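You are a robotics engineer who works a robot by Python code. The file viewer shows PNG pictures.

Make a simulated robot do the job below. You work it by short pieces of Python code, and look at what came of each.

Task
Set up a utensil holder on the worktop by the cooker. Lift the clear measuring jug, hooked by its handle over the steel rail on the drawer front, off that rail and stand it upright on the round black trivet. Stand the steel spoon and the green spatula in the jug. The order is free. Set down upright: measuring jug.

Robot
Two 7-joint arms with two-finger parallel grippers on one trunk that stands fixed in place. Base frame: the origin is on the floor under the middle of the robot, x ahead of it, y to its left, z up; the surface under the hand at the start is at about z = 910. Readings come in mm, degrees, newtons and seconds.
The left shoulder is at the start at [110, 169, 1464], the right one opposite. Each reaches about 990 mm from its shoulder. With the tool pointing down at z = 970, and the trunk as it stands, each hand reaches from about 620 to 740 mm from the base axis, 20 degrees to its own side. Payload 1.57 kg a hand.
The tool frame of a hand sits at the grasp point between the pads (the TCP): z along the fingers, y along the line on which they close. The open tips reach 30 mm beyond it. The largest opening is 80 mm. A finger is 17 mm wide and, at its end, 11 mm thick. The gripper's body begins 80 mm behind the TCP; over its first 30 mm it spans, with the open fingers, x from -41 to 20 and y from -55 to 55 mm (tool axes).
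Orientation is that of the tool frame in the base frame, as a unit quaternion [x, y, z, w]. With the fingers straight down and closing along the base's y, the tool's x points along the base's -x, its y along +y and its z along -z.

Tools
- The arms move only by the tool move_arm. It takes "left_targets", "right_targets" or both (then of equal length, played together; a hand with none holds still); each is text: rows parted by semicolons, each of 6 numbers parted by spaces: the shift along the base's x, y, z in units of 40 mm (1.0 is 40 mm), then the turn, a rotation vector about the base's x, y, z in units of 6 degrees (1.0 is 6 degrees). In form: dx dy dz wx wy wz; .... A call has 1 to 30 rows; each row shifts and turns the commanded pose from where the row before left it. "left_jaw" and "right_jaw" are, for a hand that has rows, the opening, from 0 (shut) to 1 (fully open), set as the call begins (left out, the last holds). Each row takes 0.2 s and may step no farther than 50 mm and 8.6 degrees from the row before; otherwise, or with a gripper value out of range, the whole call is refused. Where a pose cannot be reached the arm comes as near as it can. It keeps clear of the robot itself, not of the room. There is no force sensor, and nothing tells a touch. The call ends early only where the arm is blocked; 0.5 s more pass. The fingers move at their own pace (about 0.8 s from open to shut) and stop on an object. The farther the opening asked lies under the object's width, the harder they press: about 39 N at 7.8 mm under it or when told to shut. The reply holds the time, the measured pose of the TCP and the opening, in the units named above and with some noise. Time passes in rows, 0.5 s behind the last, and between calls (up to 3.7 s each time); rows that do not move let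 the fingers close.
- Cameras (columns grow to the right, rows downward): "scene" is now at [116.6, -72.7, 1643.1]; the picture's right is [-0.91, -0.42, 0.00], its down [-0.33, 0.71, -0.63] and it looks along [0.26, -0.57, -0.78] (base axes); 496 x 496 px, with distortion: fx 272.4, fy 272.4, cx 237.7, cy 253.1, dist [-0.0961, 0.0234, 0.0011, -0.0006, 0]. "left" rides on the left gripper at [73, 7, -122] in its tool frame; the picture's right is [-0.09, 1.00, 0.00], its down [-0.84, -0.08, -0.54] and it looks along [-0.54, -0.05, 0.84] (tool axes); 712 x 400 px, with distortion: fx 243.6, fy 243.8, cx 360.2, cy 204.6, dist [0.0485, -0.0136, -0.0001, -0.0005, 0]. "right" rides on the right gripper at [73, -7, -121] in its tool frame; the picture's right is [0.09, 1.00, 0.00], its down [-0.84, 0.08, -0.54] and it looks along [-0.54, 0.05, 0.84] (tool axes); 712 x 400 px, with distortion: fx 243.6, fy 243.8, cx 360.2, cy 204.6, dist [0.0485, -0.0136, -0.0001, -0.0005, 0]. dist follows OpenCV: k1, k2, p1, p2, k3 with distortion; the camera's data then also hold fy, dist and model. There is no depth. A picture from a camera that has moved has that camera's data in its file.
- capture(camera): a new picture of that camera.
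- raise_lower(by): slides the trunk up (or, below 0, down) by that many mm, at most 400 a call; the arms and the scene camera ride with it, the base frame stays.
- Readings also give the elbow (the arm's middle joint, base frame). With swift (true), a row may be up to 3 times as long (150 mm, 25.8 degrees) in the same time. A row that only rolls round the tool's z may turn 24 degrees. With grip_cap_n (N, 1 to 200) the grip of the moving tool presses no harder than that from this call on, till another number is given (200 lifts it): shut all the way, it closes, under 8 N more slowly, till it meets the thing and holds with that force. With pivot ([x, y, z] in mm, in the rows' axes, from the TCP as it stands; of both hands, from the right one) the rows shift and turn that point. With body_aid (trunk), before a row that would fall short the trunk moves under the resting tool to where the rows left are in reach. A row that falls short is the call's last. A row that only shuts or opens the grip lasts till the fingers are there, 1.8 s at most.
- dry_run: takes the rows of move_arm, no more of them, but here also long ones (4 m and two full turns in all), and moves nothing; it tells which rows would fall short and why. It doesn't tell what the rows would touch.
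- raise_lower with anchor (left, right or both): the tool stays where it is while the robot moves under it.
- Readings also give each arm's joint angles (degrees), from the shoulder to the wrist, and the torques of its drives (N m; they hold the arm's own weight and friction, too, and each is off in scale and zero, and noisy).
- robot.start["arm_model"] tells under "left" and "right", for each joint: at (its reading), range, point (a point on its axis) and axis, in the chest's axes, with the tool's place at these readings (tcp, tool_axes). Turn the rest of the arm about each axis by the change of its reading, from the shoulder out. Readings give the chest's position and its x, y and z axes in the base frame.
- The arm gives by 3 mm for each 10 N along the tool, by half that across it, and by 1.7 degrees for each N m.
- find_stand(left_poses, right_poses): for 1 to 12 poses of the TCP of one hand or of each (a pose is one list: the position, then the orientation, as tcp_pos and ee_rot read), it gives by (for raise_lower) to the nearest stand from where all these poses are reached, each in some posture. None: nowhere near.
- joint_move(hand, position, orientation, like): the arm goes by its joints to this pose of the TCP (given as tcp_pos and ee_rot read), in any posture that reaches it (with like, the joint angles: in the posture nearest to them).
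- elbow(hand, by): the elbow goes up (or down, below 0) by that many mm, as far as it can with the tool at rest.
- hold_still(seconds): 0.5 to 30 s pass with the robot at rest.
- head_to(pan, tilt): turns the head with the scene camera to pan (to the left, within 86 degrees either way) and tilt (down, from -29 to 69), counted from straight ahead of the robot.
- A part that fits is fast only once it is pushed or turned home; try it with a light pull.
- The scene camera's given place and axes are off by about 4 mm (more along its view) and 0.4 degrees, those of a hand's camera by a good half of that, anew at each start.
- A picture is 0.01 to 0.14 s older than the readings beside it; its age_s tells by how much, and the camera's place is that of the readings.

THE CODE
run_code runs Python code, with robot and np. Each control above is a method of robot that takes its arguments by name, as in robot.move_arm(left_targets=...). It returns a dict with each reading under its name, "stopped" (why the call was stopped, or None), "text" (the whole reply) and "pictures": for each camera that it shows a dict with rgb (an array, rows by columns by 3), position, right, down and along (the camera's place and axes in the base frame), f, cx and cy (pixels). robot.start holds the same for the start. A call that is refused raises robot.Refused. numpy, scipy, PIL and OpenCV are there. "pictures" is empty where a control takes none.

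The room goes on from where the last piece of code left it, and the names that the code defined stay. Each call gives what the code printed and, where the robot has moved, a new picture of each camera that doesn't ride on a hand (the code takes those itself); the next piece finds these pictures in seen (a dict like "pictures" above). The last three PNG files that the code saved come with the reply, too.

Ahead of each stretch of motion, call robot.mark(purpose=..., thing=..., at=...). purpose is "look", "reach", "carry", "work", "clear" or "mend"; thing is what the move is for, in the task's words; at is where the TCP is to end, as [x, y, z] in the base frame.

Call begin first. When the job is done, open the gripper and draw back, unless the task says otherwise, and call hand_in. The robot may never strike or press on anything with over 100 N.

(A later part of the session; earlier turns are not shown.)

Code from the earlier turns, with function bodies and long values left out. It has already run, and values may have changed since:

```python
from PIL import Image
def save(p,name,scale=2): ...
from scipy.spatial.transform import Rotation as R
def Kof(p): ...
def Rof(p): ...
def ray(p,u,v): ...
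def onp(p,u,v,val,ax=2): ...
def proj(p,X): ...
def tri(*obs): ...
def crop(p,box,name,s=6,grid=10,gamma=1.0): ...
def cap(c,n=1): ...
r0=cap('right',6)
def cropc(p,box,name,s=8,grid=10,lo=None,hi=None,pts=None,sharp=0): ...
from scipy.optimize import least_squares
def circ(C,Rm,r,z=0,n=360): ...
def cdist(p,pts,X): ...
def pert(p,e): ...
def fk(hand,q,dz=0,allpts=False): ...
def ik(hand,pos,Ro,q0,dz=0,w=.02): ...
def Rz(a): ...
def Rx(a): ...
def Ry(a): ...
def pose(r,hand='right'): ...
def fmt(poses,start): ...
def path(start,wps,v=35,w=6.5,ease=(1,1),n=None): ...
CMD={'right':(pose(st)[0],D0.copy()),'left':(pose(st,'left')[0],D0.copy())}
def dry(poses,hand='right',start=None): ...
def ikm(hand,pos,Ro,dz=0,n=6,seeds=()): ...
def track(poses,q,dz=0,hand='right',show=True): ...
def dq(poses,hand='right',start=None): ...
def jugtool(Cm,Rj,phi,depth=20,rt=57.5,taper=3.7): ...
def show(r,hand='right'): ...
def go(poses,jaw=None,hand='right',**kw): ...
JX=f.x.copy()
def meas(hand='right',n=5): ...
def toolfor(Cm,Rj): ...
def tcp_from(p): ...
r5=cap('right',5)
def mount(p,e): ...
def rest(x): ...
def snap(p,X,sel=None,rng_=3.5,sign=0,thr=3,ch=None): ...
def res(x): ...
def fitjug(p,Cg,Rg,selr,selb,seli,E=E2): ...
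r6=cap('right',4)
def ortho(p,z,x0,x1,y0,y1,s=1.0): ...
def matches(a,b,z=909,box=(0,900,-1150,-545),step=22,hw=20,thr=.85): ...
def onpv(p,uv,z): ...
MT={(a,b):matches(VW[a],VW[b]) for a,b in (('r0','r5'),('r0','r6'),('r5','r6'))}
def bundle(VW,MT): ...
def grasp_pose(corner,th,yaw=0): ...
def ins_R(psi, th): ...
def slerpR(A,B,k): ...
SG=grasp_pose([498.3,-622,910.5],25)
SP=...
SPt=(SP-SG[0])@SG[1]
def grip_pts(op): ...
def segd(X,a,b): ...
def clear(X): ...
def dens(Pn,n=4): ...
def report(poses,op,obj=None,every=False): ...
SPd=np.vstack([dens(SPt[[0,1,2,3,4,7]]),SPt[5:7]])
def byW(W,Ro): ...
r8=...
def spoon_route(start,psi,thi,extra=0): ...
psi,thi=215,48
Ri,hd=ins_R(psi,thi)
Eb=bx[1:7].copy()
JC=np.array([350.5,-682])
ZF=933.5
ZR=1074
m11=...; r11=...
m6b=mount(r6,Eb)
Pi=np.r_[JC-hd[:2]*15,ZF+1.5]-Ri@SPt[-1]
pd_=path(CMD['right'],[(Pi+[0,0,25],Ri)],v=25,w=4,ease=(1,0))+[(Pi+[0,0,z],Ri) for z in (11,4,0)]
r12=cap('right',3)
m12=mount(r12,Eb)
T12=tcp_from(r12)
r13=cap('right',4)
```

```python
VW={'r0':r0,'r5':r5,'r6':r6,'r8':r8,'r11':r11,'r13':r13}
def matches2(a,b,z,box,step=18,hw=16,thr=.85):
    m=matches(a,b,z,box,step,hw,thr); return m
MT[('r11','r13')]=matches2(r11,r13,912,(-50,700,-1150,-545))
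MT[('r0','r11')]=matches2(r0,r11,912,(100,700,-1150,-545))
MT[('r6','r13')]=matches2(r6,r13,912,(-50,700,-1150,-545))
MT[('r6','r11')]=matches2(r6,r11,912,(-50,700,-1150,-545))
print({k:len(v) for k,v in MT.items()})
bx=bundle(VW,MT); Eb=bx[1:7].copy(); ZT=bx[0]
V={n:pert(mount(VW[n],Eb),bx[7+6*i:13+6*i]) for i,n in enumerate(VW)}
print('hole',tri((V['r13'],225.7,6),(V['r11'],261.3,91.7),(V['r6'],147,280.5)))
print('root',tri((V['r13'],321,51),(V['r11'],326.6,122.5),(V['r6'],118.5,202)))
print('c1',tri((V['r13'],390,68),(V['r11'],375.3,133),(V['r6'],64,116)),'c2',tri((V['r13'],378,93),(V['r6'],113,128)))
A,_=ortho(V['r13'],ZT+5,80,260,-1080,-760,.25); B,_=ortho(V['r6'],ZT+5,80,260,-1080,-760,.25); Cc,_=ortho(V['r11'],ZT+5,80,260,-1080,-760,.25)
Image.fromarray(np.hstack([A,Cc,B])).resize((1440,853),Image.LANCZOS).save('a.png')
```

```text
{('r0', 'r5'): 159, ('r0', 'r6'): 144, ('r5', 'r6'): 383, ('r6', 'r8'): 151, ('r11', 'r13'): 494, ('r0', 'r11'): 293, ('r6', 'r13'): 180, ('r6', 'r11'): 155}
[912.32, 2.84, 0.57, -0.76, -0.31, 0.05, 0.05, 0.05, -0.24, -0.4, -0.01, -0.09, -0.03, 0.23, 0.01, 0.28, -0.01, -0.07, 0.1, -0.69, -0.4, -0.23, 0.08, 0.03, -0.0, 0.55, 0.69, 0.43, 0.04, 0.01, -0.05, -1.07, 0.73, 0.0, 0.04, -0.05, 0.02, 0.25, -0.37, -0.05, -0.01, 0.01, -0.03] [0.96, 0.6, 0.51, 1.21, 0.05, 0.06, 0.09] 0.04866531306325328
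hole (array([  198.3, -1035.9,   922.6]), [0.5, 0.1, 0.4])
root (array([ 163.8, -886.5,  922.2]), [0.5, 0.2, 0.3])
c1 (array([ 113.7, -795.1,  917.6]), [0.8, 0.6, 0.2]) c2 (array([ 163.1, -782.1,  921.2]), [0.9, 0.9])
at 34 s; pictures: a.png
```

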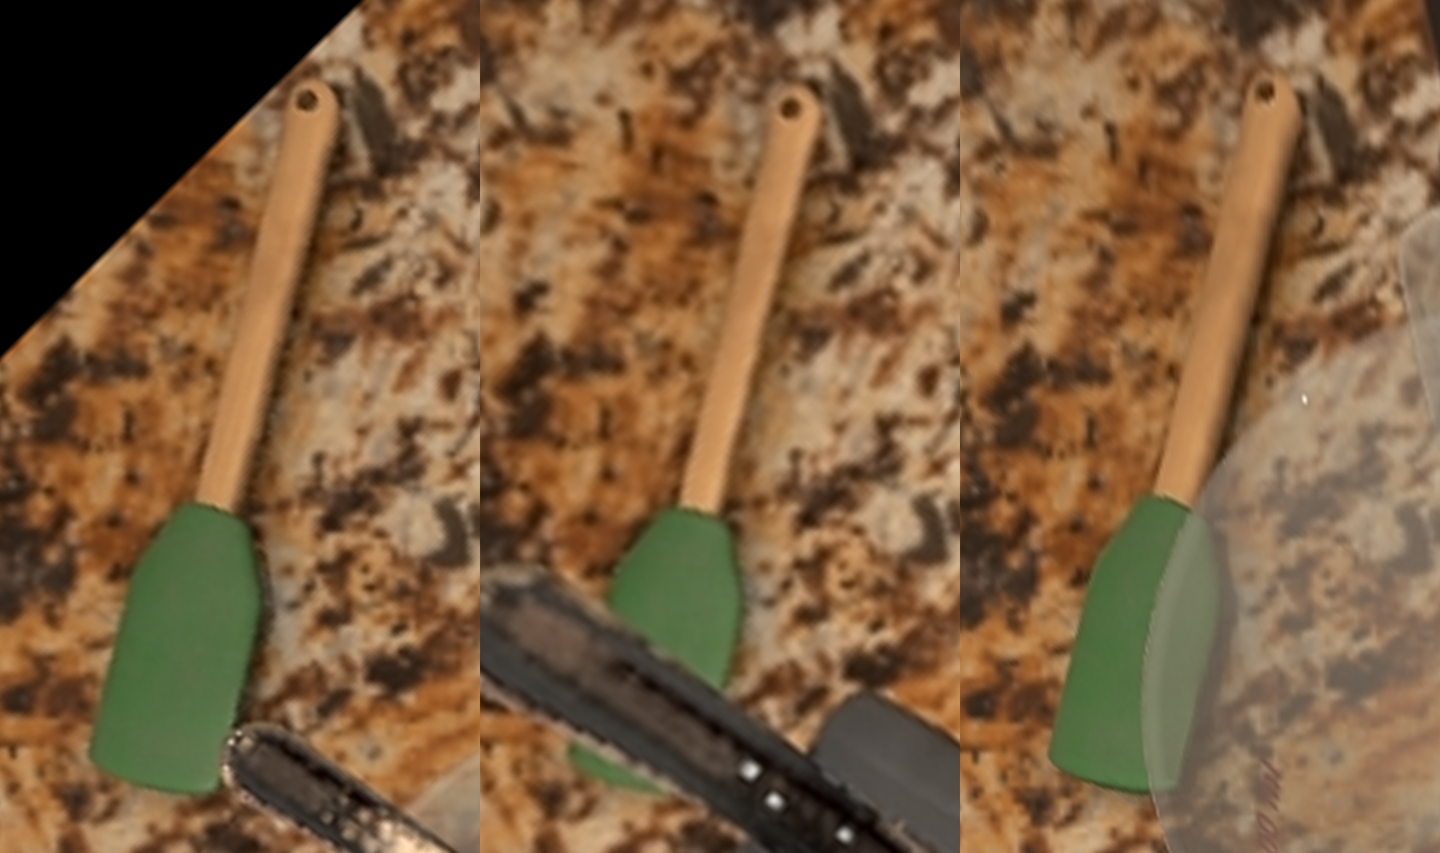

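```python
ZT=912.3
root=np.array([163.5,-886.5,918]); dv=np.array([np.sin(np.radians(13.1)),-np.cos(np.radians(13.1)),0]); lv=np.array([-dv[1],dv[0],0])
KP=np.array([root+dv*a+lv*b+[0,0,c] for a in (161,150,130,110,90,70,50,30,10) for b in (-6.5,6.5) for c in(-4,4)]+[root+dv*a+lv*b*w+[0,0,c] for a,w in ((0,12),(-15,19),(-30,25),(-55,25),(-80,25),(-103,25)) for b in (-1,0,1) for c in (-4,4)])
KE=root+dv*161
hs=np.array([np.cos(np.radians(215)),np.sin(np.radians(215)),0])
# spoon as it stands: pivot the held model about its tip till it meets the rim
X=SPd@Ri.T+CMD['right'][0]; tip=SPt[-1]@Ri.T+CMD['right'][0]-[0,0,1.5]
Q=R.from_rotvec(np.cross([0,0,1],hs)*np.radians(6.5)).as_matrix()
bowl=np.array([[499+b*w,y,z] for y,w,z in ((-710,10,924),(-722,16,923),(-735,18,922),(-750,15,921.5),(-760,9,921)) for b in (-1,-.5,0,.5,1)])
hw_=np.vstack([dens(SP[[0,1,2,3]],6)+[b,0,0] for b in(-6,0,6)])
SPN=((np.vstack([hw_,bowl,SP[4:]])-SG[0])@SG[1]@Ri.T+CMD['right'][0]-[0,0,1.5]-tip)@Q.T+tip
print('spoon top',SPN[np.argmax(SPN[:,2])]); cropc(r13,(250,60,470,300),'a.png',4,pts=proj(V['r13'],SPN))
from scipy.spatial import cKDTree
tS=cKDTree(SPN)
_clear=clear if '_clear' not in globals() else _clear
def clear(X):
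    o=_clear(X); o[1]=min(o[1],tS.query(X)[0].min()); o[4]-=2.3; o[5]=min(o[5],np.hypot(np.maximum(X[:,0]-40,0),np.maximum(X[:,2]-945,0)).min()); return o
c0,Rc=CMD['right']
for th in (42,46,50):
    KG=grasp_pose(np.r_[(root+dv*18)[:2],ZT+.7],th,13.1); print(th,KG[0],KG[0]-215*KG[1][:,2],R.from_matrix(KG[1]@Rc.T).magnitude()*57.3)
    w=[(c0-Rc[:,2]*22+[0,0,32],Rc),(c0+[5,5,85],slerpR(Rc,KG[1],.08)),byW([350,-670,1340],slerpR(Rc,KG[1],.4)),byW([200,-710,1260],slerpR(Rc,KG[1],.8)),(KG[0]-KG[1][:,2]*20+[0,0,45],KG[1])]
    pk=path(CMD['right'],w,v=33,w=7); print(len(pk)); report(pk,36); print(dq(pk+[KG]))
```

```text
spoon top [ 298.  -727.9 1102.4]
42 [ 164.5 -890.6  941. ] [ 131.9 -750.5 1100.8] 133.36302976365386
23
jug,jughandle,panhandle,trivet,top,timer,wall: hand [ 14.  10.  98. 140.  61. 100. 250.] obj [0. 0. 0. 0. 0. 0. 0.]
every row is in reach
46 [ 164.  -888.8  940. ] [ 129.  -738.1 1089.3] 135.11182963276892
23
jug,jughandle,panhandle,trivet,top,timer,wall: hand [ 15.  10.  98. 141.  60.  90. 252.] obj [0. 0. 0. 0. 0. 0. 0.]
every row is in reach
50 [ 163.6 -887.   938.8] [ 126.3 -726.6 1077. ] 136.90700093211873
23
jug,jughandle,panhandle,trivet,top,timer,wall: hand [ 15.  15.  98. 141.  59.  80. 254.] obj [0. 0. 0. 0. 0. 0. 0.]
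every row is in reach
at 34 s; pictures: scene, a.png
```

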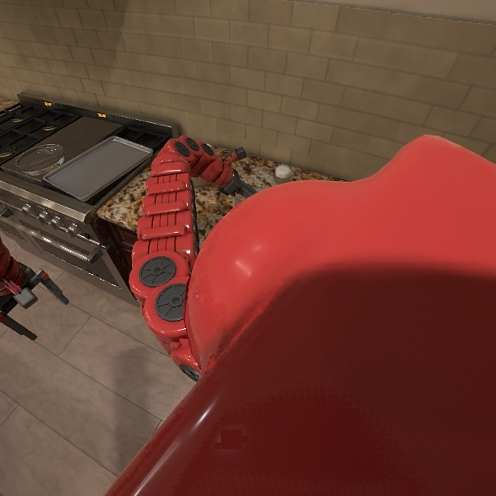

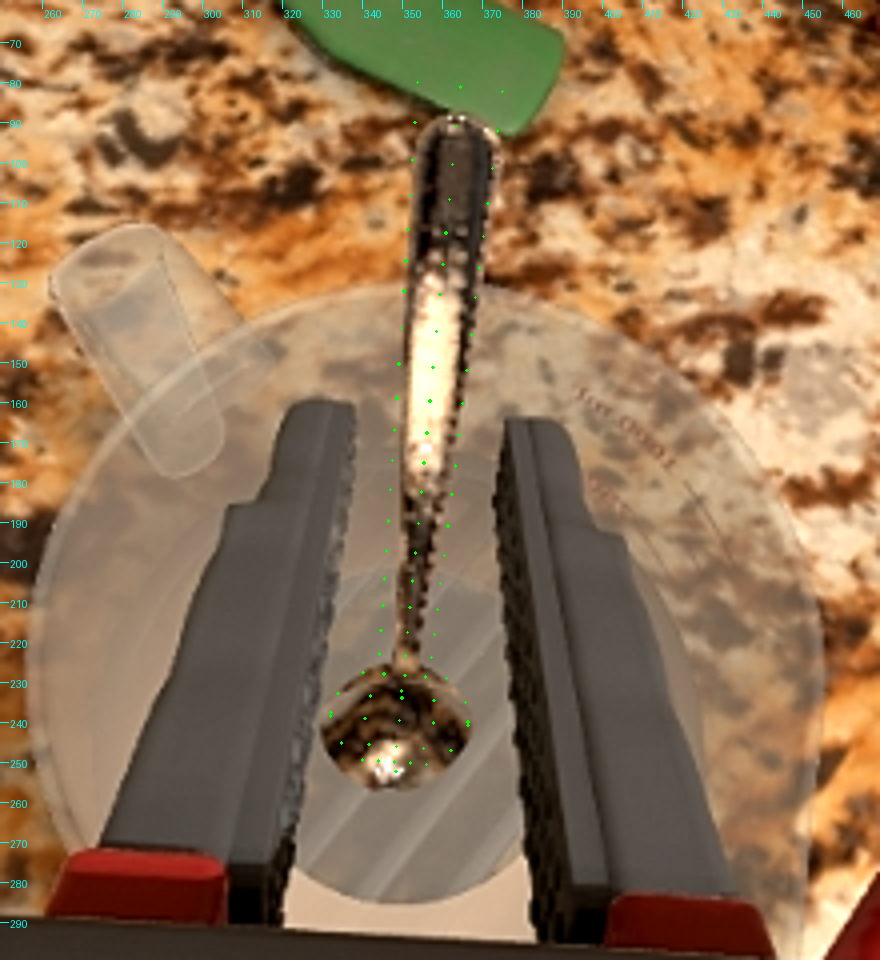

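```python
rp=[(256,222),(257.5,243),(262,265),(260,196),(268,178),(283,160),(310,141),(330,133),(345,130),(388,136.5),(405,146),(425,164),(440,184),(450,203)]
g=least_squares(lambda x:cdist(V['r13'],rp,circ(x,np.eye(3),59.4,0,720)),[350,-682,1074]); print(g.x,np.round(g.fun,1))
g2=least_squares(lambda x:cdist(V['r13'],[(330,282.5),(350,285),(368,283),(340,204),(362,204)],circ(np.r_[x,934.5],np.eye(3),47.8,0,720)),[350,-682]); print(g2.x,g2.fun)
print('spoon tip',onp(V['r13'],346,256.5,936), tip)
```

```text
[ 352.5 -680.2 1072.2] [-0.7 -1.   0.8  0.4  0.6 -0.3 -0.5  0.3  1.   0.6 -0.5 -1.6 -0.8  1.6]
[ 352.9 -678.7] [ 0.9 -1.4  0.8 -0.2  0.3]
spoon tip [ 368.3 -672.7  936. ] [ 362.8 -673.4  933.5]
at 34 s; pictures: none, as the robot has not moved
```

```python
JC=np.array([352.5,-679.8]); ZR=1074; ZF=934
SPN=SPN+[5,1.5,1]; tS=cKDTree(SPN)
def az(a): return np.array([np.cos(np.radians(a)),np.sin(np.radians(a)),0])
th=44
KG=grasp_pose(np.r_[(root+dv*17)[:2],ZT+.7],th,13.1)
KPt=(KP-KG[0])@KG[1]; KEt=(KE-KG[0])@KG[1]
def kins(psi,lean,endp):
    Ro,_=ins_R(psi,90-th-lean); return np.array(endp,float)-Ro@KEt,Ro
for psi,al in ((250,60),(255,65),(260,70),(270,80),(335,128),(345,135)):
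    for lean in (20,24):
        e=np.r_[JC,ZF+2.5]+az(al)*39; F_=kins(psi,lean,e); print(psi,al,lean,F_[0],end=' '); report([F_],24,KPt)
w=[(c0-Rc[:,2]*22+[0,0,32],Rc),(c0+[5,5,85],slerpR(Rc,KG[1],.08)),byW([350,-670,1340],slerpR(Rc,KG[1],.4)),byW([200,-710,1260],slerpR(Rc,KG[1],.8)),(KG[0]-KG[1][:,2]*20+[0,0,45],KG[1])]
pk=path(CMD['right'],w,v=33,w=7); pre=pk[2::3]+[KG]
for psi,al in ((250,60),(260,70),(340,130)):
  for le in (12,22):
    A_=kins(psi,le,np.r_[JC,ZR+25]+az(al)*28); F_=kins(psi,22,np.r_[JC,ZF+2.5]+az(al)*39)
    WA=A_[0]-215*A_[1][:,2]
    w2=[byW([135,-735,1200],slerpR(KG[1],A_[1],.05)),byW([190,-715,1350],slerpR(KG[1],A_[1],.45)),byW([(190+WA[0])/2,(-715+WA[1])/2-15,1445],slerpR(KG[1],A_[1],.8)),A_]
    ps=path(KG,w2,v=35,w=7.2); print(psi,le,WA,len(ps),end=' '); report(ps[2:],14,KPt)
    print('   ',dq(pre+ps[1::2]+[A_,F_]))
```

```text
250 60 20 [ 360.7 -677.2 1093.3] jug,jughandle,panhandle,trivet,top,timer,wall: hand [ 23.  23. 124. 136. 150. 297. 442.] obj [  4.  14. 138.   8.  23. 301. 417.]
250 60 24 [ 356.9 -687.4 1090.6] jug,jughandle,panhandle,trivet,top,timer,wall: hand [ 18.  15. 123. 133. 147. 288. 422.] obj [  4.  11. 138.   8.  23. 288. 401.]
255 65 20 [ 360.4 -676.5 1093.3] jug,jughandle,panhandle,trivet,top,timer,wall: hand [ 23.  23. 124. 136. 150. 300. 444.] obj [  4.  13. 137.   8.  23. 302. 418.]
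255 65 24 [ 357.6 -687.  1090.6] jug,jughandle,panhandle,trivet,top,timer,wall: hand [ 18.  15. 122. 133. 147. 290. 424.] obj [  4.  11. 136.   8.  23. 290. 402.]
260 70 20 [ 360.1 -675.8 1093.3] jug,jughandle,panhandle,trivet,top,timer,wall: hand [ 23.  23. 123. 136. 150. 302. 447.] obj [  4.  12. 135.   8.  23. 304. 420.]
260 70 24 [ 358.2 -686.5 1090.6] jug,jughandle,panhandle,trivet,top,timer,wall: hand [ 18.  16. 121. 133. 147. 292. 426.] obj [  4.  10. 132.   8.  23. 292. 403.]
270 80 20 [ 359.3 -674.6 1093.3] jug,jughandle,panhandle,trivet,top,timer,wall: hand [ 23.  23. 121. 136. 150. 305. 453.] obj [  4.   9. 131.   8.  23. 306. 425.]
270 80 24 [ 359.3 -685.4 1090.6] jug,jughandle,panhandle,trivet,top,timer,wall: hand [ 18.  17. 118. 133. 147. 295. 432.] obj [  4.   8. 127.   8.  23. 294. 408.]
335 128 20 [ 358.5 -663.1 1093.3] jug,jughandle,panhandle,trivet,top,timer,wall: hand [ 12.  36. 135. 136. 150. 306. 454.] obj [  3.   9. 134.   8.  23. 282. 449.]
335 128 24 [ 368.4 -667.7 1090.6] jug,jughandle,panhandle,trivet,top,timer,wall: hand [  7.  37. 125. 133. 147. 304. 447.] obj [  3.   7. 122.   8.  23. 282. 441.]
345 135 20 [ 357.  -660.8 1093.3] jug,jughandle,panhandle,trivet,top,timer,wall: hand [ 10.  38. 134. 136. 150. 309. 450.] obj [  3.   9. 134.   8.  23. 280. 459.]
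345 135 24 [ 367.4 -663.6 1090.6] jug,jughandle,panhandle,trivet,top,timer,wall: hand [  5.  41. 124. 133. 147. 310. 446.] obj [  3.   7. 122.   8.  23. 280. 455.]
250 12 [ 403.9 -552.9 1437.2] 26 jug,jughandle,panhandle,trivet,top,timer,wall: hand [124. 113. 222. 162.  73. 109. 248.] obj [ 27.  28. 152. 136.  72.  80. 126.]
    right hand would fall short: row 21, 22, 23 (row 21: joint 3, 6 at its end (1 is at the shoulder); short by 20.0 mm and 4.0 degrees; another posture of the arm reaches the last pose; with body_aid the robot looks for a place from which the rows are in reach)
250 22 [ 383.2 -609.7 1451. ] 25 jug,jughandle,panhandle,trivet,top,timer,wall: hand [123. 101. 218. 164.  76. 111. 248.] obj [ 23.  34. 145. 136.  75.  76. 126.]
    right hand would fall short: row 22 (row 22: joint 3, 6 at its end (1 is at the shoulder); short by 69.0 mm and 0.0 degrees; another posture of the arm reaches the last pose; with body_aid the robot looks for a place from which the rows are in reach)
260 12 [ 381.  -545.9 1437.2] 27 jug,jughandle,panhandle,trivet,top,timer,wall: hand [124. 113. 223. 162.  74. 109. 248.] obj [ 30.  32. 154. 136.  73.  80. 125.]
    right hand would fall short: row 20, 21, 22, 23 (row 20: joint 3, 6 at its end (1 is at the shoulder); short by 33.0 mm and 9.0 degrees; another posture of the arm reaches the last pose; with body_aid the robot looks for a place from which the rows are in reach)
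260 22 [ 370.6 -605.4 1451. ] 26 jug,jughandle,panhandle,trivet,top,timer,wall: hand [123. 102. 216. 164.  76. 111. 248.] obj [ 26.  39. 141. 136.  76.  76. 126.]
    right hand would fall short: row 23 (row 23: joint 3, 6 at its end (1 is at the shoulder); short by 124.0 mm and 0.0 degrees; another posture of the arm reaches the last pose; with body_aid the robot looks for a place from which the rows are in reach)
340 12 [ 231.9 -621.  1437.2] 23 jug,jughandle,panhandle,trivet,top,timer,wall: hand [111.  86. 237. 158.  74. 116. 251.] obj [ 25.   6. 181. 127.  72.  96. 123.]
    right hand would fall short: row 18, 19, 20, 21 (row 18: joint 2, 3, 6 at its end (1 is at the shoulder); short by 29.0 mm and 10.0 degrees; another posture of the arm reaches the last pose; with body_aid the robot looks for a place from which the rows are in reach)
340 22 [ 288.6 -641.6 1451. ] 23 jug,jughandle,panhandle,trivet,top,timer,wall: hand [115.  93. 216. 158.  74. 115. 250.] obj [ 24.  15. 180. 127.  72.  94. 122.]
    right hand would fall short: row 19, 20, 21 (row 19: joint 2, 3, 6 at its end (1 is at the shoulder); short by 22.0 mm and 5.0 degrees; another posture of the arm reaches the last pose; with body_aid the robot looks for a place from which the rows are in reach)
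at 34 s; pictures: scene
```

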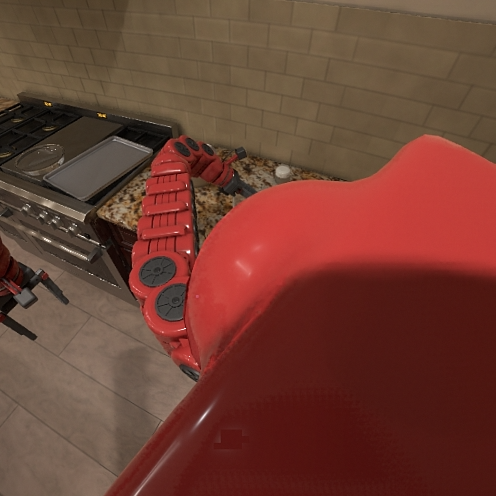

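```python
def sh(poses,dz): return [(np.array(p)-[0,0,dz],Ro) for p,Ro in poses]
def swing(start,psi,al,le=20,lf=23):
    A_=kins(psi,le,np.r_[JC,ZR+25]+az(al)*28); F_=kins(psi,lf,np.r_[JC,ZF+2.5]+az(al)*39)
    WA=A_[0]-215*A_[1][:,2]
    w2=[byW([185,-720,1335],slerpR(start[1],A_[1],.42)),byW([(185+WA[0])/2,(-720+WA[1])/2-15,1440],slerpR(start[1],A_[1],.8)),A_]
    return path(start,w2,v=35,w=7.2),A_,F_
for dz in (110,70):
  for psi,al in ((245,55),(255,65),(262,72)):
    ps,A_,F_=swing((KG[0]+[0,0,dz],KG[1]),psi,al); print(dz,psi,len(ps),end=' '); report(ps,14,KPt)
    out=[(F_[0]+az(psi)*-45+[0,0,25],F_[1]),(F_[0]+az(psi)*-70+[60,0,100],F_[1])]
    print('   ',dq(pre+sh(ps[1::2]+[A_,F_]+out,dz)))
```

```text
110 245 23 jug,jughandle,panhandle,trivet,top,timer,wall: hand [124. 102. 219. 193. 114. 138. 243.] obj [ 19.  25. 148. 158. 114.  79. 119.]
    every row is in reach
110 255 24 jug,jughandle,panhandle,trivet,top,timer,wall: hand [126. 104. 218. 192. 114. 139. 243.] obj [ 20.  29. 147. 157. 114.  80. 118.]
    right hand would fall short: row 19, 20, 21, 24 (row 19: joint 3, 6 at its end (1 is at the shoulder); short by 9.0 mm and 2.0 degrees; another posture of the arm reaches the last pose; with body_aid the robot looks for a place from which the rows are in reach)
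110 262 25 jug,jughandle,panhandle,trivet,top,timer,wall: hand [127. 106. 217. 192. 114. 139. 242.] obj [ 22.  34. 144. 157. 114.  81. 118.]
    right hand would fall short: row 20, 21, 24 (row 20: joint 3, 6 at its end (1 is at the shoulder); short by 33.0 mm and 9.0 degrees; another posture of the arm reaches the last pose; with body_aid the robot looks for a place from which the rows are in reach)
70 245 23 jug,jughandle,panhandle,trivet,top,timer,wall: hand [123. 103. 219. 166.  76. 110. 243.] obj [ 19.  25. 148. 137.  76.  64. 119.]
    right hand would fall short: row 22, 23 (row 22: joint 3, 6 at its end (1 is at the shoulder); short by 5.0 mm and 0.0 degrees; another posture of the arm reaches the last pose; with body_aid the robot looks for a place from which the rows are in reach)
70 255 24 jug,jughandle,panhandle,trivet,top,timer,wall: hand [122. 102. 218. 166.  76. 110. 243.] obj [ 20.  30. 147. 136.  76.  63. 118.]
    right hand would fall short: row 19, 20, 21, 22, 23, 24 (row 19: joint 3, 6 at its end (1 is at the shoulder); short by 9.0 mm and 2.0 degrees; the last pose is in reach with the trunk moved by 50.0 mm; with body_aid the robot looks for a place from which the rows are in reach)
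70 262 25 jug,jughandle,panhandle,trivet,top,timer,wall: hand [122. 102. 217. 165.  76. 110. 242.] obj [ 22.  34. 144. 136.  77.  62. 118.]
    right hand would fall short: row 20, 21, 22, 24 (row 20: joint 3, 6 at its end (1 is at the shoulder); short by 43.0 mm and 12.0 degrees; another posture of the arm reaches the last pose; with body_aid the robot looks for a place from which the rows are in reach)
at 34 s; pictures: scene
```

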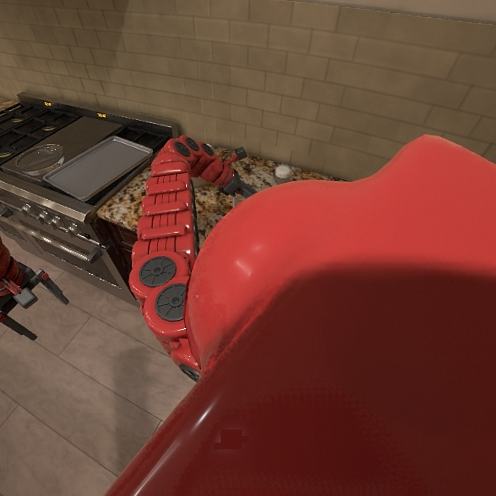

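```python
c0,Rc=CMD['right']
w=[(c0-Rc[:,2]*24+[0,0,34],Rc),(c0+[8,8,92],slerpR(Rc,KG[1],.07)),byW([350,-670,1345],slerpR(Rc,KG[1],.4)),byW([200,-712,1262],slerpR(Rc,KG[1],.8)),(KG[0]-KG[1][:,2]*14+[0,0,45],KG[1]),(KG[0]+[0,1,14],KG[1])]
pk=path(CMD['right'],w,v=33,w=7)+[(KG[0]+[0,0,z],KG[1]) for z in (6,2,0)]
report(pk,36,None,True); print(len(pk),dq(pk))
```

```text
[ 349.1 -684.9 1093.3] W r 562 [ 12  22  97 140 155] [0 0 0 0 0]
[ 356.2 -679.8 1114.1] W r 563 [ 26  38 112 161 175] [0 0 0 0 0]
[ 357.7 -678.3 1147.9] W r 563 [ 53  55 142 193 208] [0 0 0 0 0]
[ 351.6 -680.5 1174.9] W r 559 [ 74  68 173 217 232] [0 0 0 0 0]
[ 344.2 -685.6 1174.1] W r 556 [ 71  62 181 214 229] [0 0 0 0 0]
[ 334.9 -694.8 1171.9] W r 555 [ 65  52 188 210 224] [0 0 0 0 0]
[ 324.4 -706.6 1168.7] W r 554 [ 58  40 196 204 219] [0 0 0 0 0]
[ 313.3 -719.8 1164.8] W r 554 [ 51  28 205 199 214] [0 0 0 0 0]
[ 302.1 -733.2 1160.3] W r 555 [ 46  18 208 194 208] [0 0 0 0 0]
[ 291.5 -745.4 1155.5] W r 555 [ 45  16 208 188 203] [0 0 0 0 0]
[ 281.7 -756.  1150.4] W r 554 [ 47  24 209 183 198] [0 0 0 0 0]
[ 272.4 -766.1 1144. ] W r 552 [ 52  30 210 177 192] [0 0 0 0 0]
[ 263.3 -776.1 1136.3] W r 551 [ 60  37 213 172 184] [0 0 0 0 0]
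[ 254.1 -786.  1127.5] W r 550 [ 66  45 216 165 175] [0 0 0 0 0]
[ 244.8 -796.1 1117.4] W r 549 [ 74  53 221 159 165] [0 0 0 0 0]
[ 235.  -806.5 1106.1] W r 548 [ 81  61 227 154 155] [0 0 0 0 0]
[ 224.6 -817.5 1093.7] W r 549 [ 83  59 235 151 143] [0 0 0 0 0]
[ 213.4 -829.1 1080.2] W r 550 [ 84  64 245 150 131] [0 0 0 0 0]
[ 197.6 -842.9 1062.7] W r 553 [ 93  80 260 153 116] [0 0 0 0 0]
[ 179.4 -858.  1040.6] W r 558 [108  96 279 161  96] [0 0 0 0 0]
[ 165.5 -871.6 1015.3] W r 562 [120 114 293 162  73] [0 0 0 0 0]
[ 161.8 -881.4  987.8] W r 566 [128 118 298 146  48] [0 0 0 0 0]
[ 162.7 -885.9  966. ] W r 571 [126 117 298 133  26] [0 0 0 0 0]
[ 164.  -887.7  954.5] W r 573 [123 116 297 126  15] [0 0 0 0 0]
[ 164.  -888.7  946.5] W r 574 [122 116 298 123   7] [0 0 0 0 0]
[ 164.  -888.7  942.5] W r 574 [121 117 298 121   3] [0 0 0 0 0]
[ 164.  -888.7  940.5] W r 574 [121 117 298 120   1] [0 0 0 0 0]
jug,jughandle,panhandle,trivet,top,timer,wall: hand [ 12.  16.  97. 120.   1.  64. 238.] obj [0. 0. 0. 0. 0. 0. 0.]
27 every row is in reach
at 34 s; pictures: scene
```

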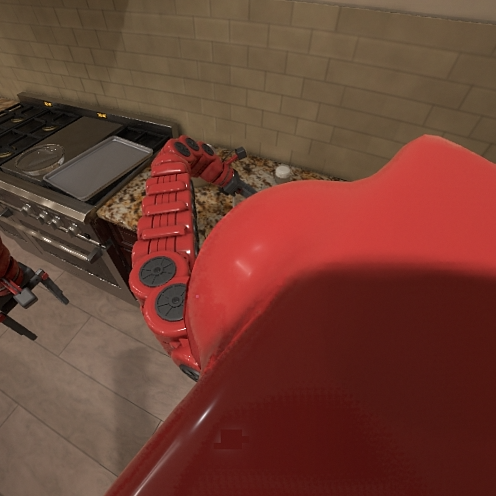

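```python
w=[(c0-Rc[:,2]*24+[0,0,34],Rc),(c0+[6,6,98],slerpR(Rc,KG[1],.07)),byW([348,-672,1365],slerpR(Rc,KG[1],.4)),byW([198,-714,1272],slerpR(Rc,KG[1],.8)),(KG[0]-KG[1][:,2]*14+[0,0,45],KG[1]),(KG[0]+[0,1,14],KG[1])]
pk=path(CMD['right'],w,v=33,w=7)+[(KG[0]+[0,0,z],KG[1]) for z in (6,2,0)]
report(pk[2:-5],36); t=dq(pk); print(len(pk),t)
if t.startswith('every') and len(pk)<=30:
    robot.mark(purpose='reach',thing='green spatula',at=[float(v) for v in KG[0]])
    r=go(pk,jaw=.45)
    r14=cap('right',4); m14=mount(r14,Eb); T14=tcp_from(r14); print(T14[0]-CMD['right'][0])
    cropc(r14,(0,0,712,400),'right.png',2,grid=50,lo=0,hi=255,pts=proj(m14,KP))
```

```text
jug,jughandle,panhandle,trivet,top,timer,wall: hand [ 53.  34. 142. 146.  48.  86. 246.] obj [0. 0. 0. 0. 0. 0. 0.]
27 every row is in reach
t 40.3 stopped None
  right_tcp_pos [163.2, -888.2, 939.1]
  right_ee_rot [0.574, 0.728, -0.23, 0.295]
  right_opening 35.5
  right_joint angles [57.7, 20.9, 20.3, 2.8, 41.1, -13.6, -33.9]
  right_joint torques [0.12, 11.73, 3.66, 4.0, 0.37, 0.75, -0.14]
  right_elbow [137.1, -529.3, 1170.5]
  right joints allow a turn about the tool's z of [260.0, -150.0]
  trunk travel left (down, up) [-778.0, 112.0]
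  chest position [3.1, -2.5, 1379.9]
  err [-0.8  0.5 -1.4] [ 0.1 -0.2  0.5]
[-1.   0.5 -1.1]
at 40 s; pictures: scene, right.png
```

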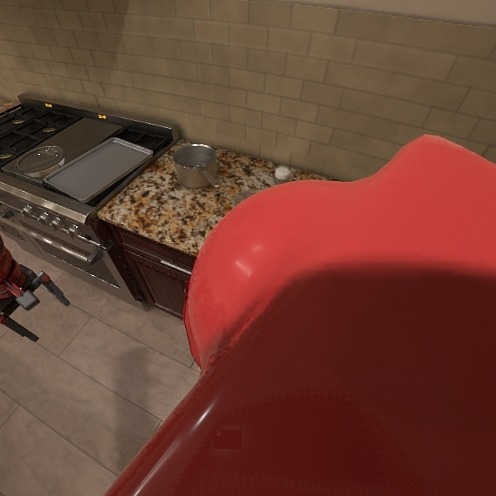

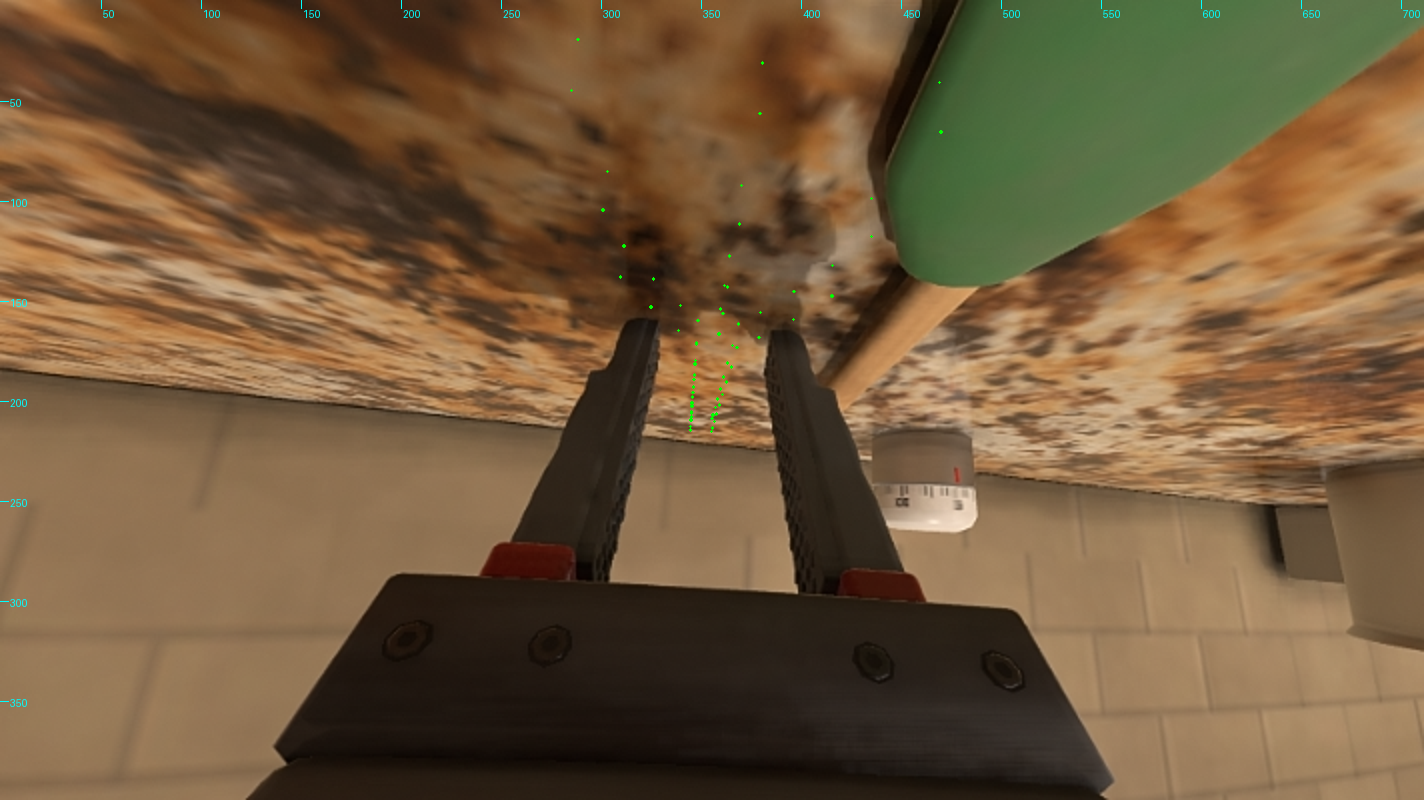

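```python
print('timer base',onp(m14,461,215,ZT),'timer expected',proj(m14,[[365,-1000,ZT]]))
for n,(u,v) in dict(root=(470,141),hL=(452,135),hR=(489,143),h2L=(409,187),h2R=(421,205),bl=(441,90),bl2=(481,0),br=(600,92),br2=(711,14)).items(): print(n,onp(m14,u,v,919))
A,_=ortho(m14,ZT,60,330,-1060,-760,.4); B,_=ortho(V['r13'],ZT,60,330,-1060,-760,.4)
Image.fromarray(np.hstack([A,B])).save('a.png')
s2=cap('scene',5); cropc(s2,(160,130,310,240),'b.png',8,sharp=.5,pts=proj(pert(s2,JX[8:14]),np.r_[circ(np.r_[JC,ZR],np.eye(3),59.4,0,30)]))
cropc(r14,(370,0,712,280),'c.png',4,sharp=.3)
```

```text
timer base [  335.9 -1009.9   912.3] timer expected [[486.2 216.4]]
root [ 203.3 -841.4  919. ]
hL [ 192.5 -839.9  919. ]
hR [ 212.4 -839.7  919. ]
h2L [ 212.9 -916.9  919. ]
h2R [ 251.6 -963.9  919. ]
bl [ 170.6 -817.1  919. ]
bl2 [ 161.6 -790.2  919. ]
br [ 217.2 -800.8  919. ]
br2 [ 209.7 -776.   919. ]
at 40 s; pictures: a.png, b.png, c.png
```

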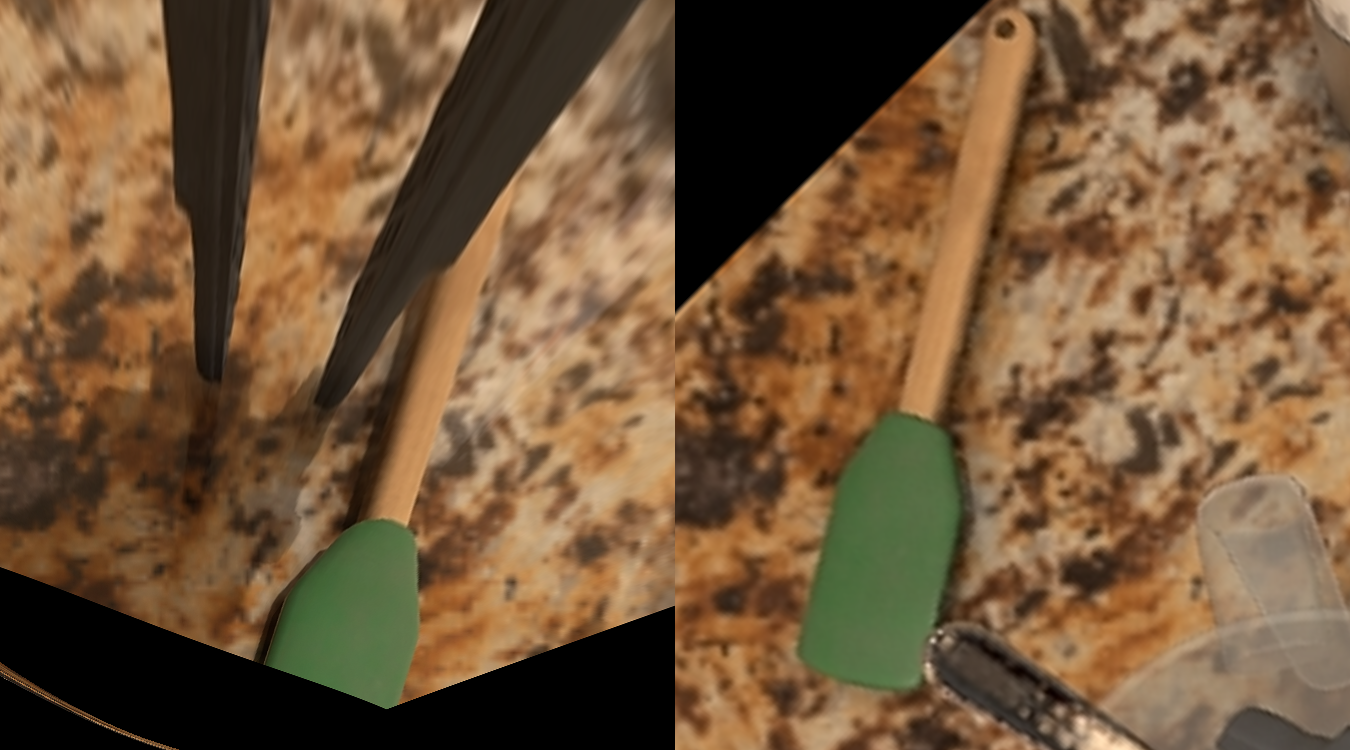

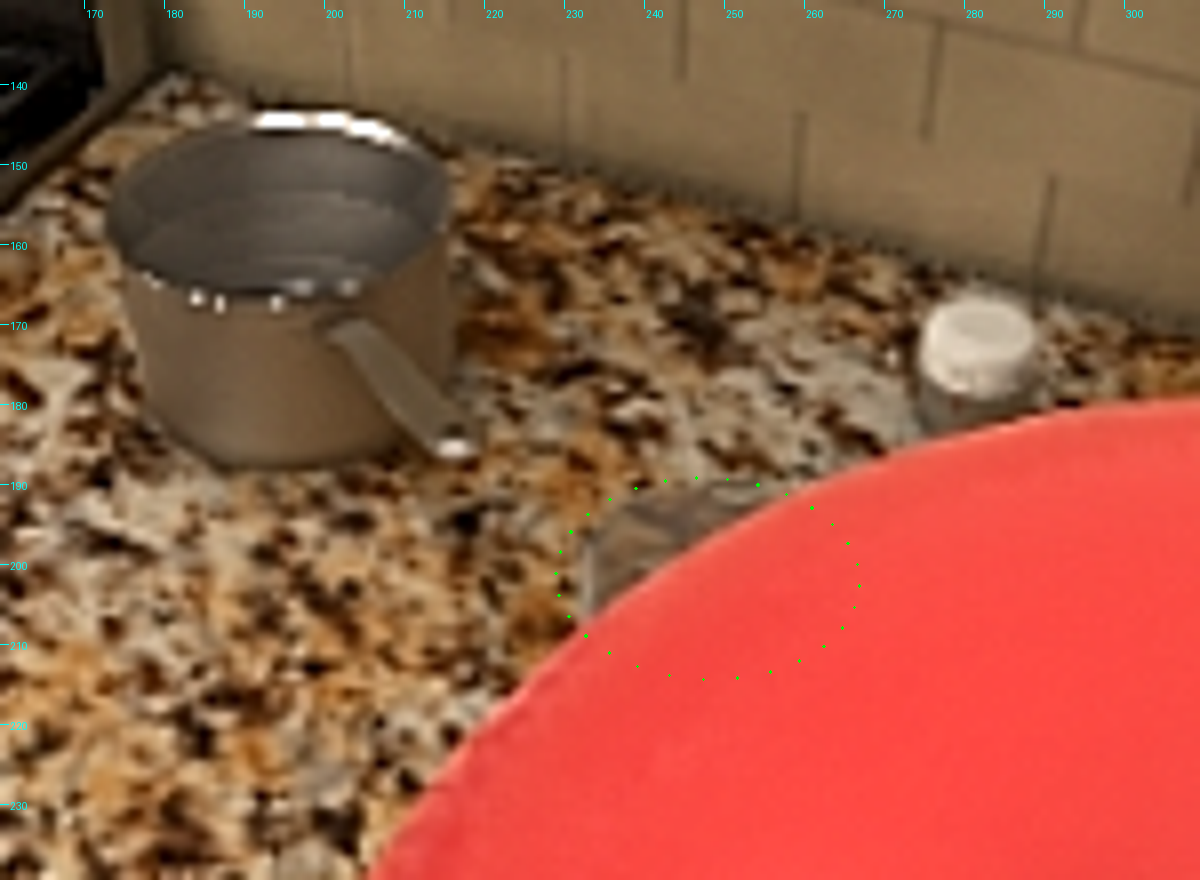

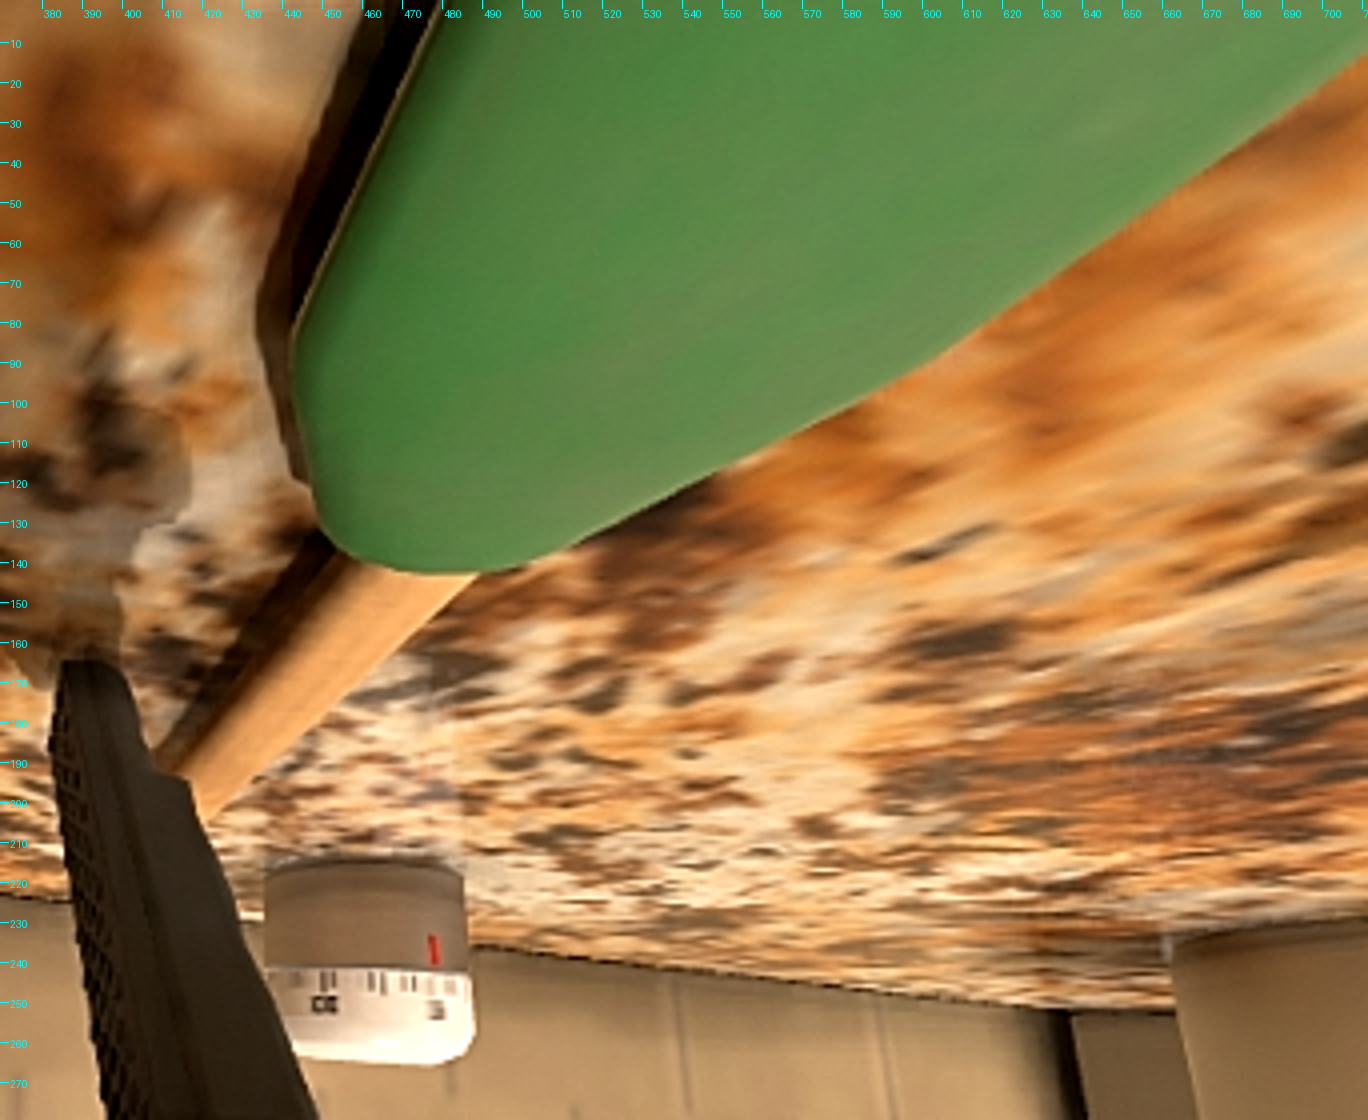

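```python
for z in (916,917.5,919):
    L=np.array([onp(m14,u,v,z) for u,v in ((479,0),(461,43),(443.5,82))]); Rr=np.array([onp(m14,u,v,z) for u,v in ((711,13),(660,48),(603,89.5))])
    dl=(L[-1]-L[0]);dl/=np.linalg.norm(dl); dr=Rr[-1]-Rr[0]; dr/=np.linalg.norm(dr)
    print(z,'ang',np.degrees(np.arctan2(dl[0],-dl[1])),np.degrees(np.arctan2(dr[0],-dr[1])),'w',np.linalg.norm(np.cross(Rr[1]-L[1],dl)),'shoulders',L[-1],Rr[-1],(L[-1]+Rr[-1])/2)
for z in (922,923.5,925): print('root top',onp(m14,472,142.5,z))
for z in (915,918): print('handle left',[onp(m14,u,v,z) for u,v in ((457,139),(435,165),(412,192))])
for z in (920,922): print('handle right',[onp(m14,u,v,z) for u,v in ((488,143),(455,173),(422,204))])
# the same features before the shift
print('before: shoulders',onp(V['r13'],331,74.5,917.5),onp(V['r13'],347,48.5,917.5))
```

```text
916 ang 18.85849001278557 16.980361680517422 w 51.92854312617849 shoulders [ 171.4 -816.7  916. ] [ 221.4 -802.1  916. ] [ 196.4 -809.4  916. ]
917.5 ang 18.85849001278552 16.98036168051744 w 50.631474501289595 shoulders [ 170.3 -815.2  917.5] [ 219.  -800.9  917.5] [ 194.6 -808.1  917.5]
919 ang 18.858490012785538 16.980361680517458 w 49.334405876400744 shoulders [ 169.1 -813.7  919. ] [ 216.7 -799.7  919. ] [ 192.9 -806.7  919. ]
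root top [ 201.  -837.6  922. ]
root top [ 199.  -835.3  923.5]
root top [ 196.9 -833.1  925. ]
handle left [array([ 201.7, -848.1,  915. ]), array([ 211.1, -880.2,  915. ]), array([ 228.2, -939.9,  915. ])]
handle left [array([ 198.1, -843.6,  918. ]), array([ 206.9, -874.1,  918. ]), array([ 223.2, -930.8,  918. ])]
handle right [array([ 210.5, -838.4,  920. ]), array([ 222.1, -875.7,  920. ]), array([ 248. , -956.2,  920. ])]
handle right [array([ 207.5, -835.4,  922. ]), array([ 218.7, -871.4,  922. ]), array([ 243.7, -949. ,  922. ])]
before: shoulders [ 180.9 -853.4  917.5] [ 130.  -864.9  917.5]
at 40 s; pictures: none, as the robot has not moved
```

```python
root=np.array([202.,-834.8,918]); yaw=17.7; dv=az(yaw-90); lv=np.array([-dv[1],dv[0],0])
KP=np.array([root+dv*a+lv*b+[0,0,c] for a in (161,150,130,110,90,70,50,30,10) for b in (-6.5,6.5) for c in(-4,4)]+[root+dv*a+lv*b*w+[0,0,c] for a,w in ((0,12),(-15,19),(-30,25),(-55,25),(-80,25),(-103,25)) for b in (-1,0,1) for c in (-4,4)])
KE=root+dv*161
cropc(r14,(370,0,712,280),'c.png',3,pts=proj(m14,KP))
c0,Rc=CMD['right']
for th in (44,40):
    KG=grasp_pose(np.r_[(root+dv*17)[:2],ZT+1.5],th,yaw); KPt=(KP-KG[0])@KG[1]; KEt=(KE-KG[0])@KG[1]
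    ph=path(CMD['right'],[(c0+[0,3,24],Rc),((c0+KG[0])/2+[0,0,36],slerpR(Rc,KG[1],.5)),(KG[0]+[0,0,26],KG[1])],v=16,w=3)
    tK=cKDTree(KP); print(th,len(ph),[round(tK.query(grip_pts(36)@Ro.T+p)[0].min()) for p,Ro in ph],dq(ph+[KG]))
    for dz in (110,):
      for psi,al,le in ((245,55,20),(250,60,24),(255,65,27)):
        ps,A_,F_=swing((KG[0]+[0,0,dz],KG[1]),psi,al,le,24); print(dz,psi,len(ps),end=' '); report(ps,14,KPt)
        out=[(F_[0]+az(psi)*-35+[0,0,25],F_[1]),(F_[0]+az(psi)*-50+[80,0,100],F_[1])]
        print('   ',dq(ph+[KG]+sh(ps[1::2]+[A_,F_]+out,dz)))
```

```text
44 8 [18, 20, 24, 26, 28, 25, 24, 22] every row is in reach
110 245 22 jug,jughandle,panhandle,trivet,top,timer,wall: hand [ 84.  74. 219. 154. 115. 157. 292.] obj [ 17.  22. 148. 127. 114.  71. 171.]
    every row is in reach
110 250 23 jug,jughandle,panhandle,trivet,top,timer,wall: hand [ 84.  73. 217. 153. 115. 157. 292.] obj [ 18.  26. 140. 126. 114.  71. 171.]
    every row is in reach
110 255 23 jug,jughandle,panhandle,trivet,top,timer,wall: hand [ 83.  73. 214. 153. 115. 157. 292.] obj [ 16.  32. 130. 126. 114.  71. 172.]
    every row is in reach
40 8 [18, 20, 24, 26, 28, 25, 24, 22] every row is in reach
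110 245 22 jug,jughandle,panhandle,trivet,top,timer,wall: hand [ 87.  74. 219. 153. 114. 167. 291.] obj [ 23.  24. 151. 126. 113.  70. 172.]
    every row is in reach
110 250 23 jug,jughandle,panhandle,trivet,top,timer,wall: hand [ 87.  74. 216. 153. 114. 166. 291.] obj [ 21.  25. 151. 126. 113.  71. 172.]
    every row is in reach
110 255 23 jug,jughandle,panhandle,trivet,top,timer,wall: hand [ 87.  74. 213. 153. 114. 166. 291.] obj [ 21.  27. 144. 126. 114.  71. 172.]
    every row is in reach
at 40 s; pictures: scene, c.png
```

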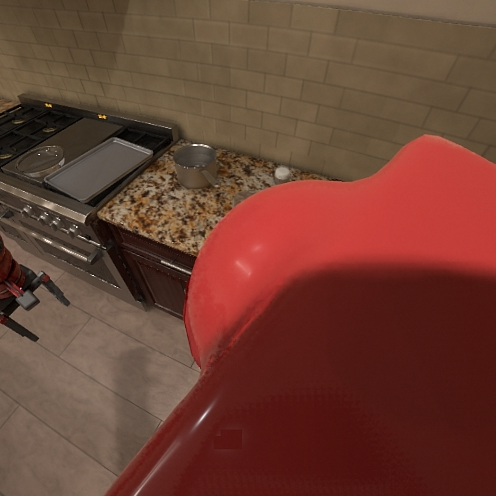

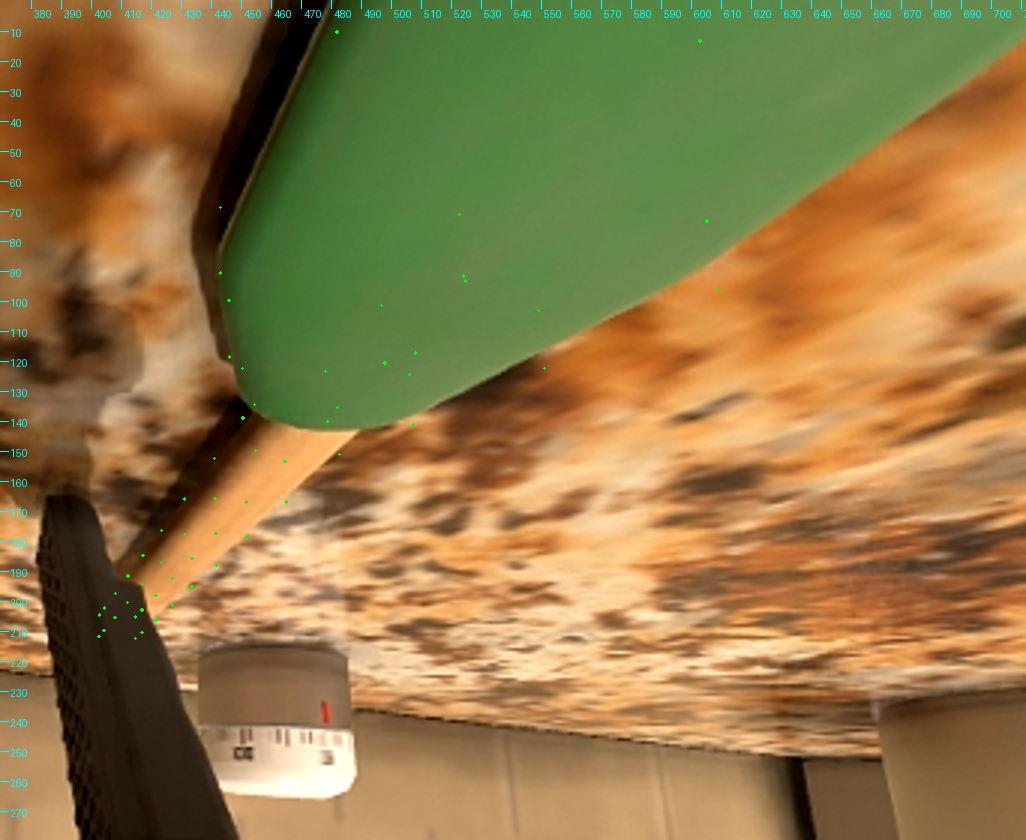

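```python
th=44
KG=grasp_pose(np.r_[(root+dv*17)[:2],ZT+1.5],th,yaw); KPt=(KP-KG[0])@KG[1]; KEt=(KE-KG[0])@KG[1]
ph=path(CMD['right'],[(c0+[0,3,24],Rc),((c0+KG[0])/2+[0,0,36],slerpR(Rc,KG[1],.5)),(KG[0]+[0,0,24],KG[1])],v=16,w=3)
robot.mark(purpose='mend',thing='green spatula',at=[float(v) for v in KG[0]])
r=go(ph)
r15=cap('right',3); m15=mount(r15,Eb); print(tcp_from(r15)[0]-CMD['right'][0])
cropc(r15,(0,0,712,400),'right.png',2,grid=50,lo=0,hi=255,pts=proj(m15,KP))
```

```text
t 42.6 stopped None
  right_tcp_pos [201.8, -835.8, 963.1]
  right_ee_rot [0.546, 0.749, -0.221, 0.302]
  right_opening 35.5
  right_joint angles [47.3, 12.4, 28.3, 12.1, 50.2, -18.6, -11.1]
  right_joint torques [-0.95, 10.26, 6.56, 2.09, 0.29, 0.98, -0.08]
  right_elbow [115.9, -474.9, 1136.3]
  right joints allow a turn about the tool's z of [200.0, -160.0]
  trunk travel left (down, up) [-778.0, 112.0]
  chest position [2.9, -2.4, 1382.6]
  err [-0.9  1.2 -2.2] [0.  0.1 0.1]
[ 0.7  2.  -2.3]
at 43 s; pictures: scene, right.png
```

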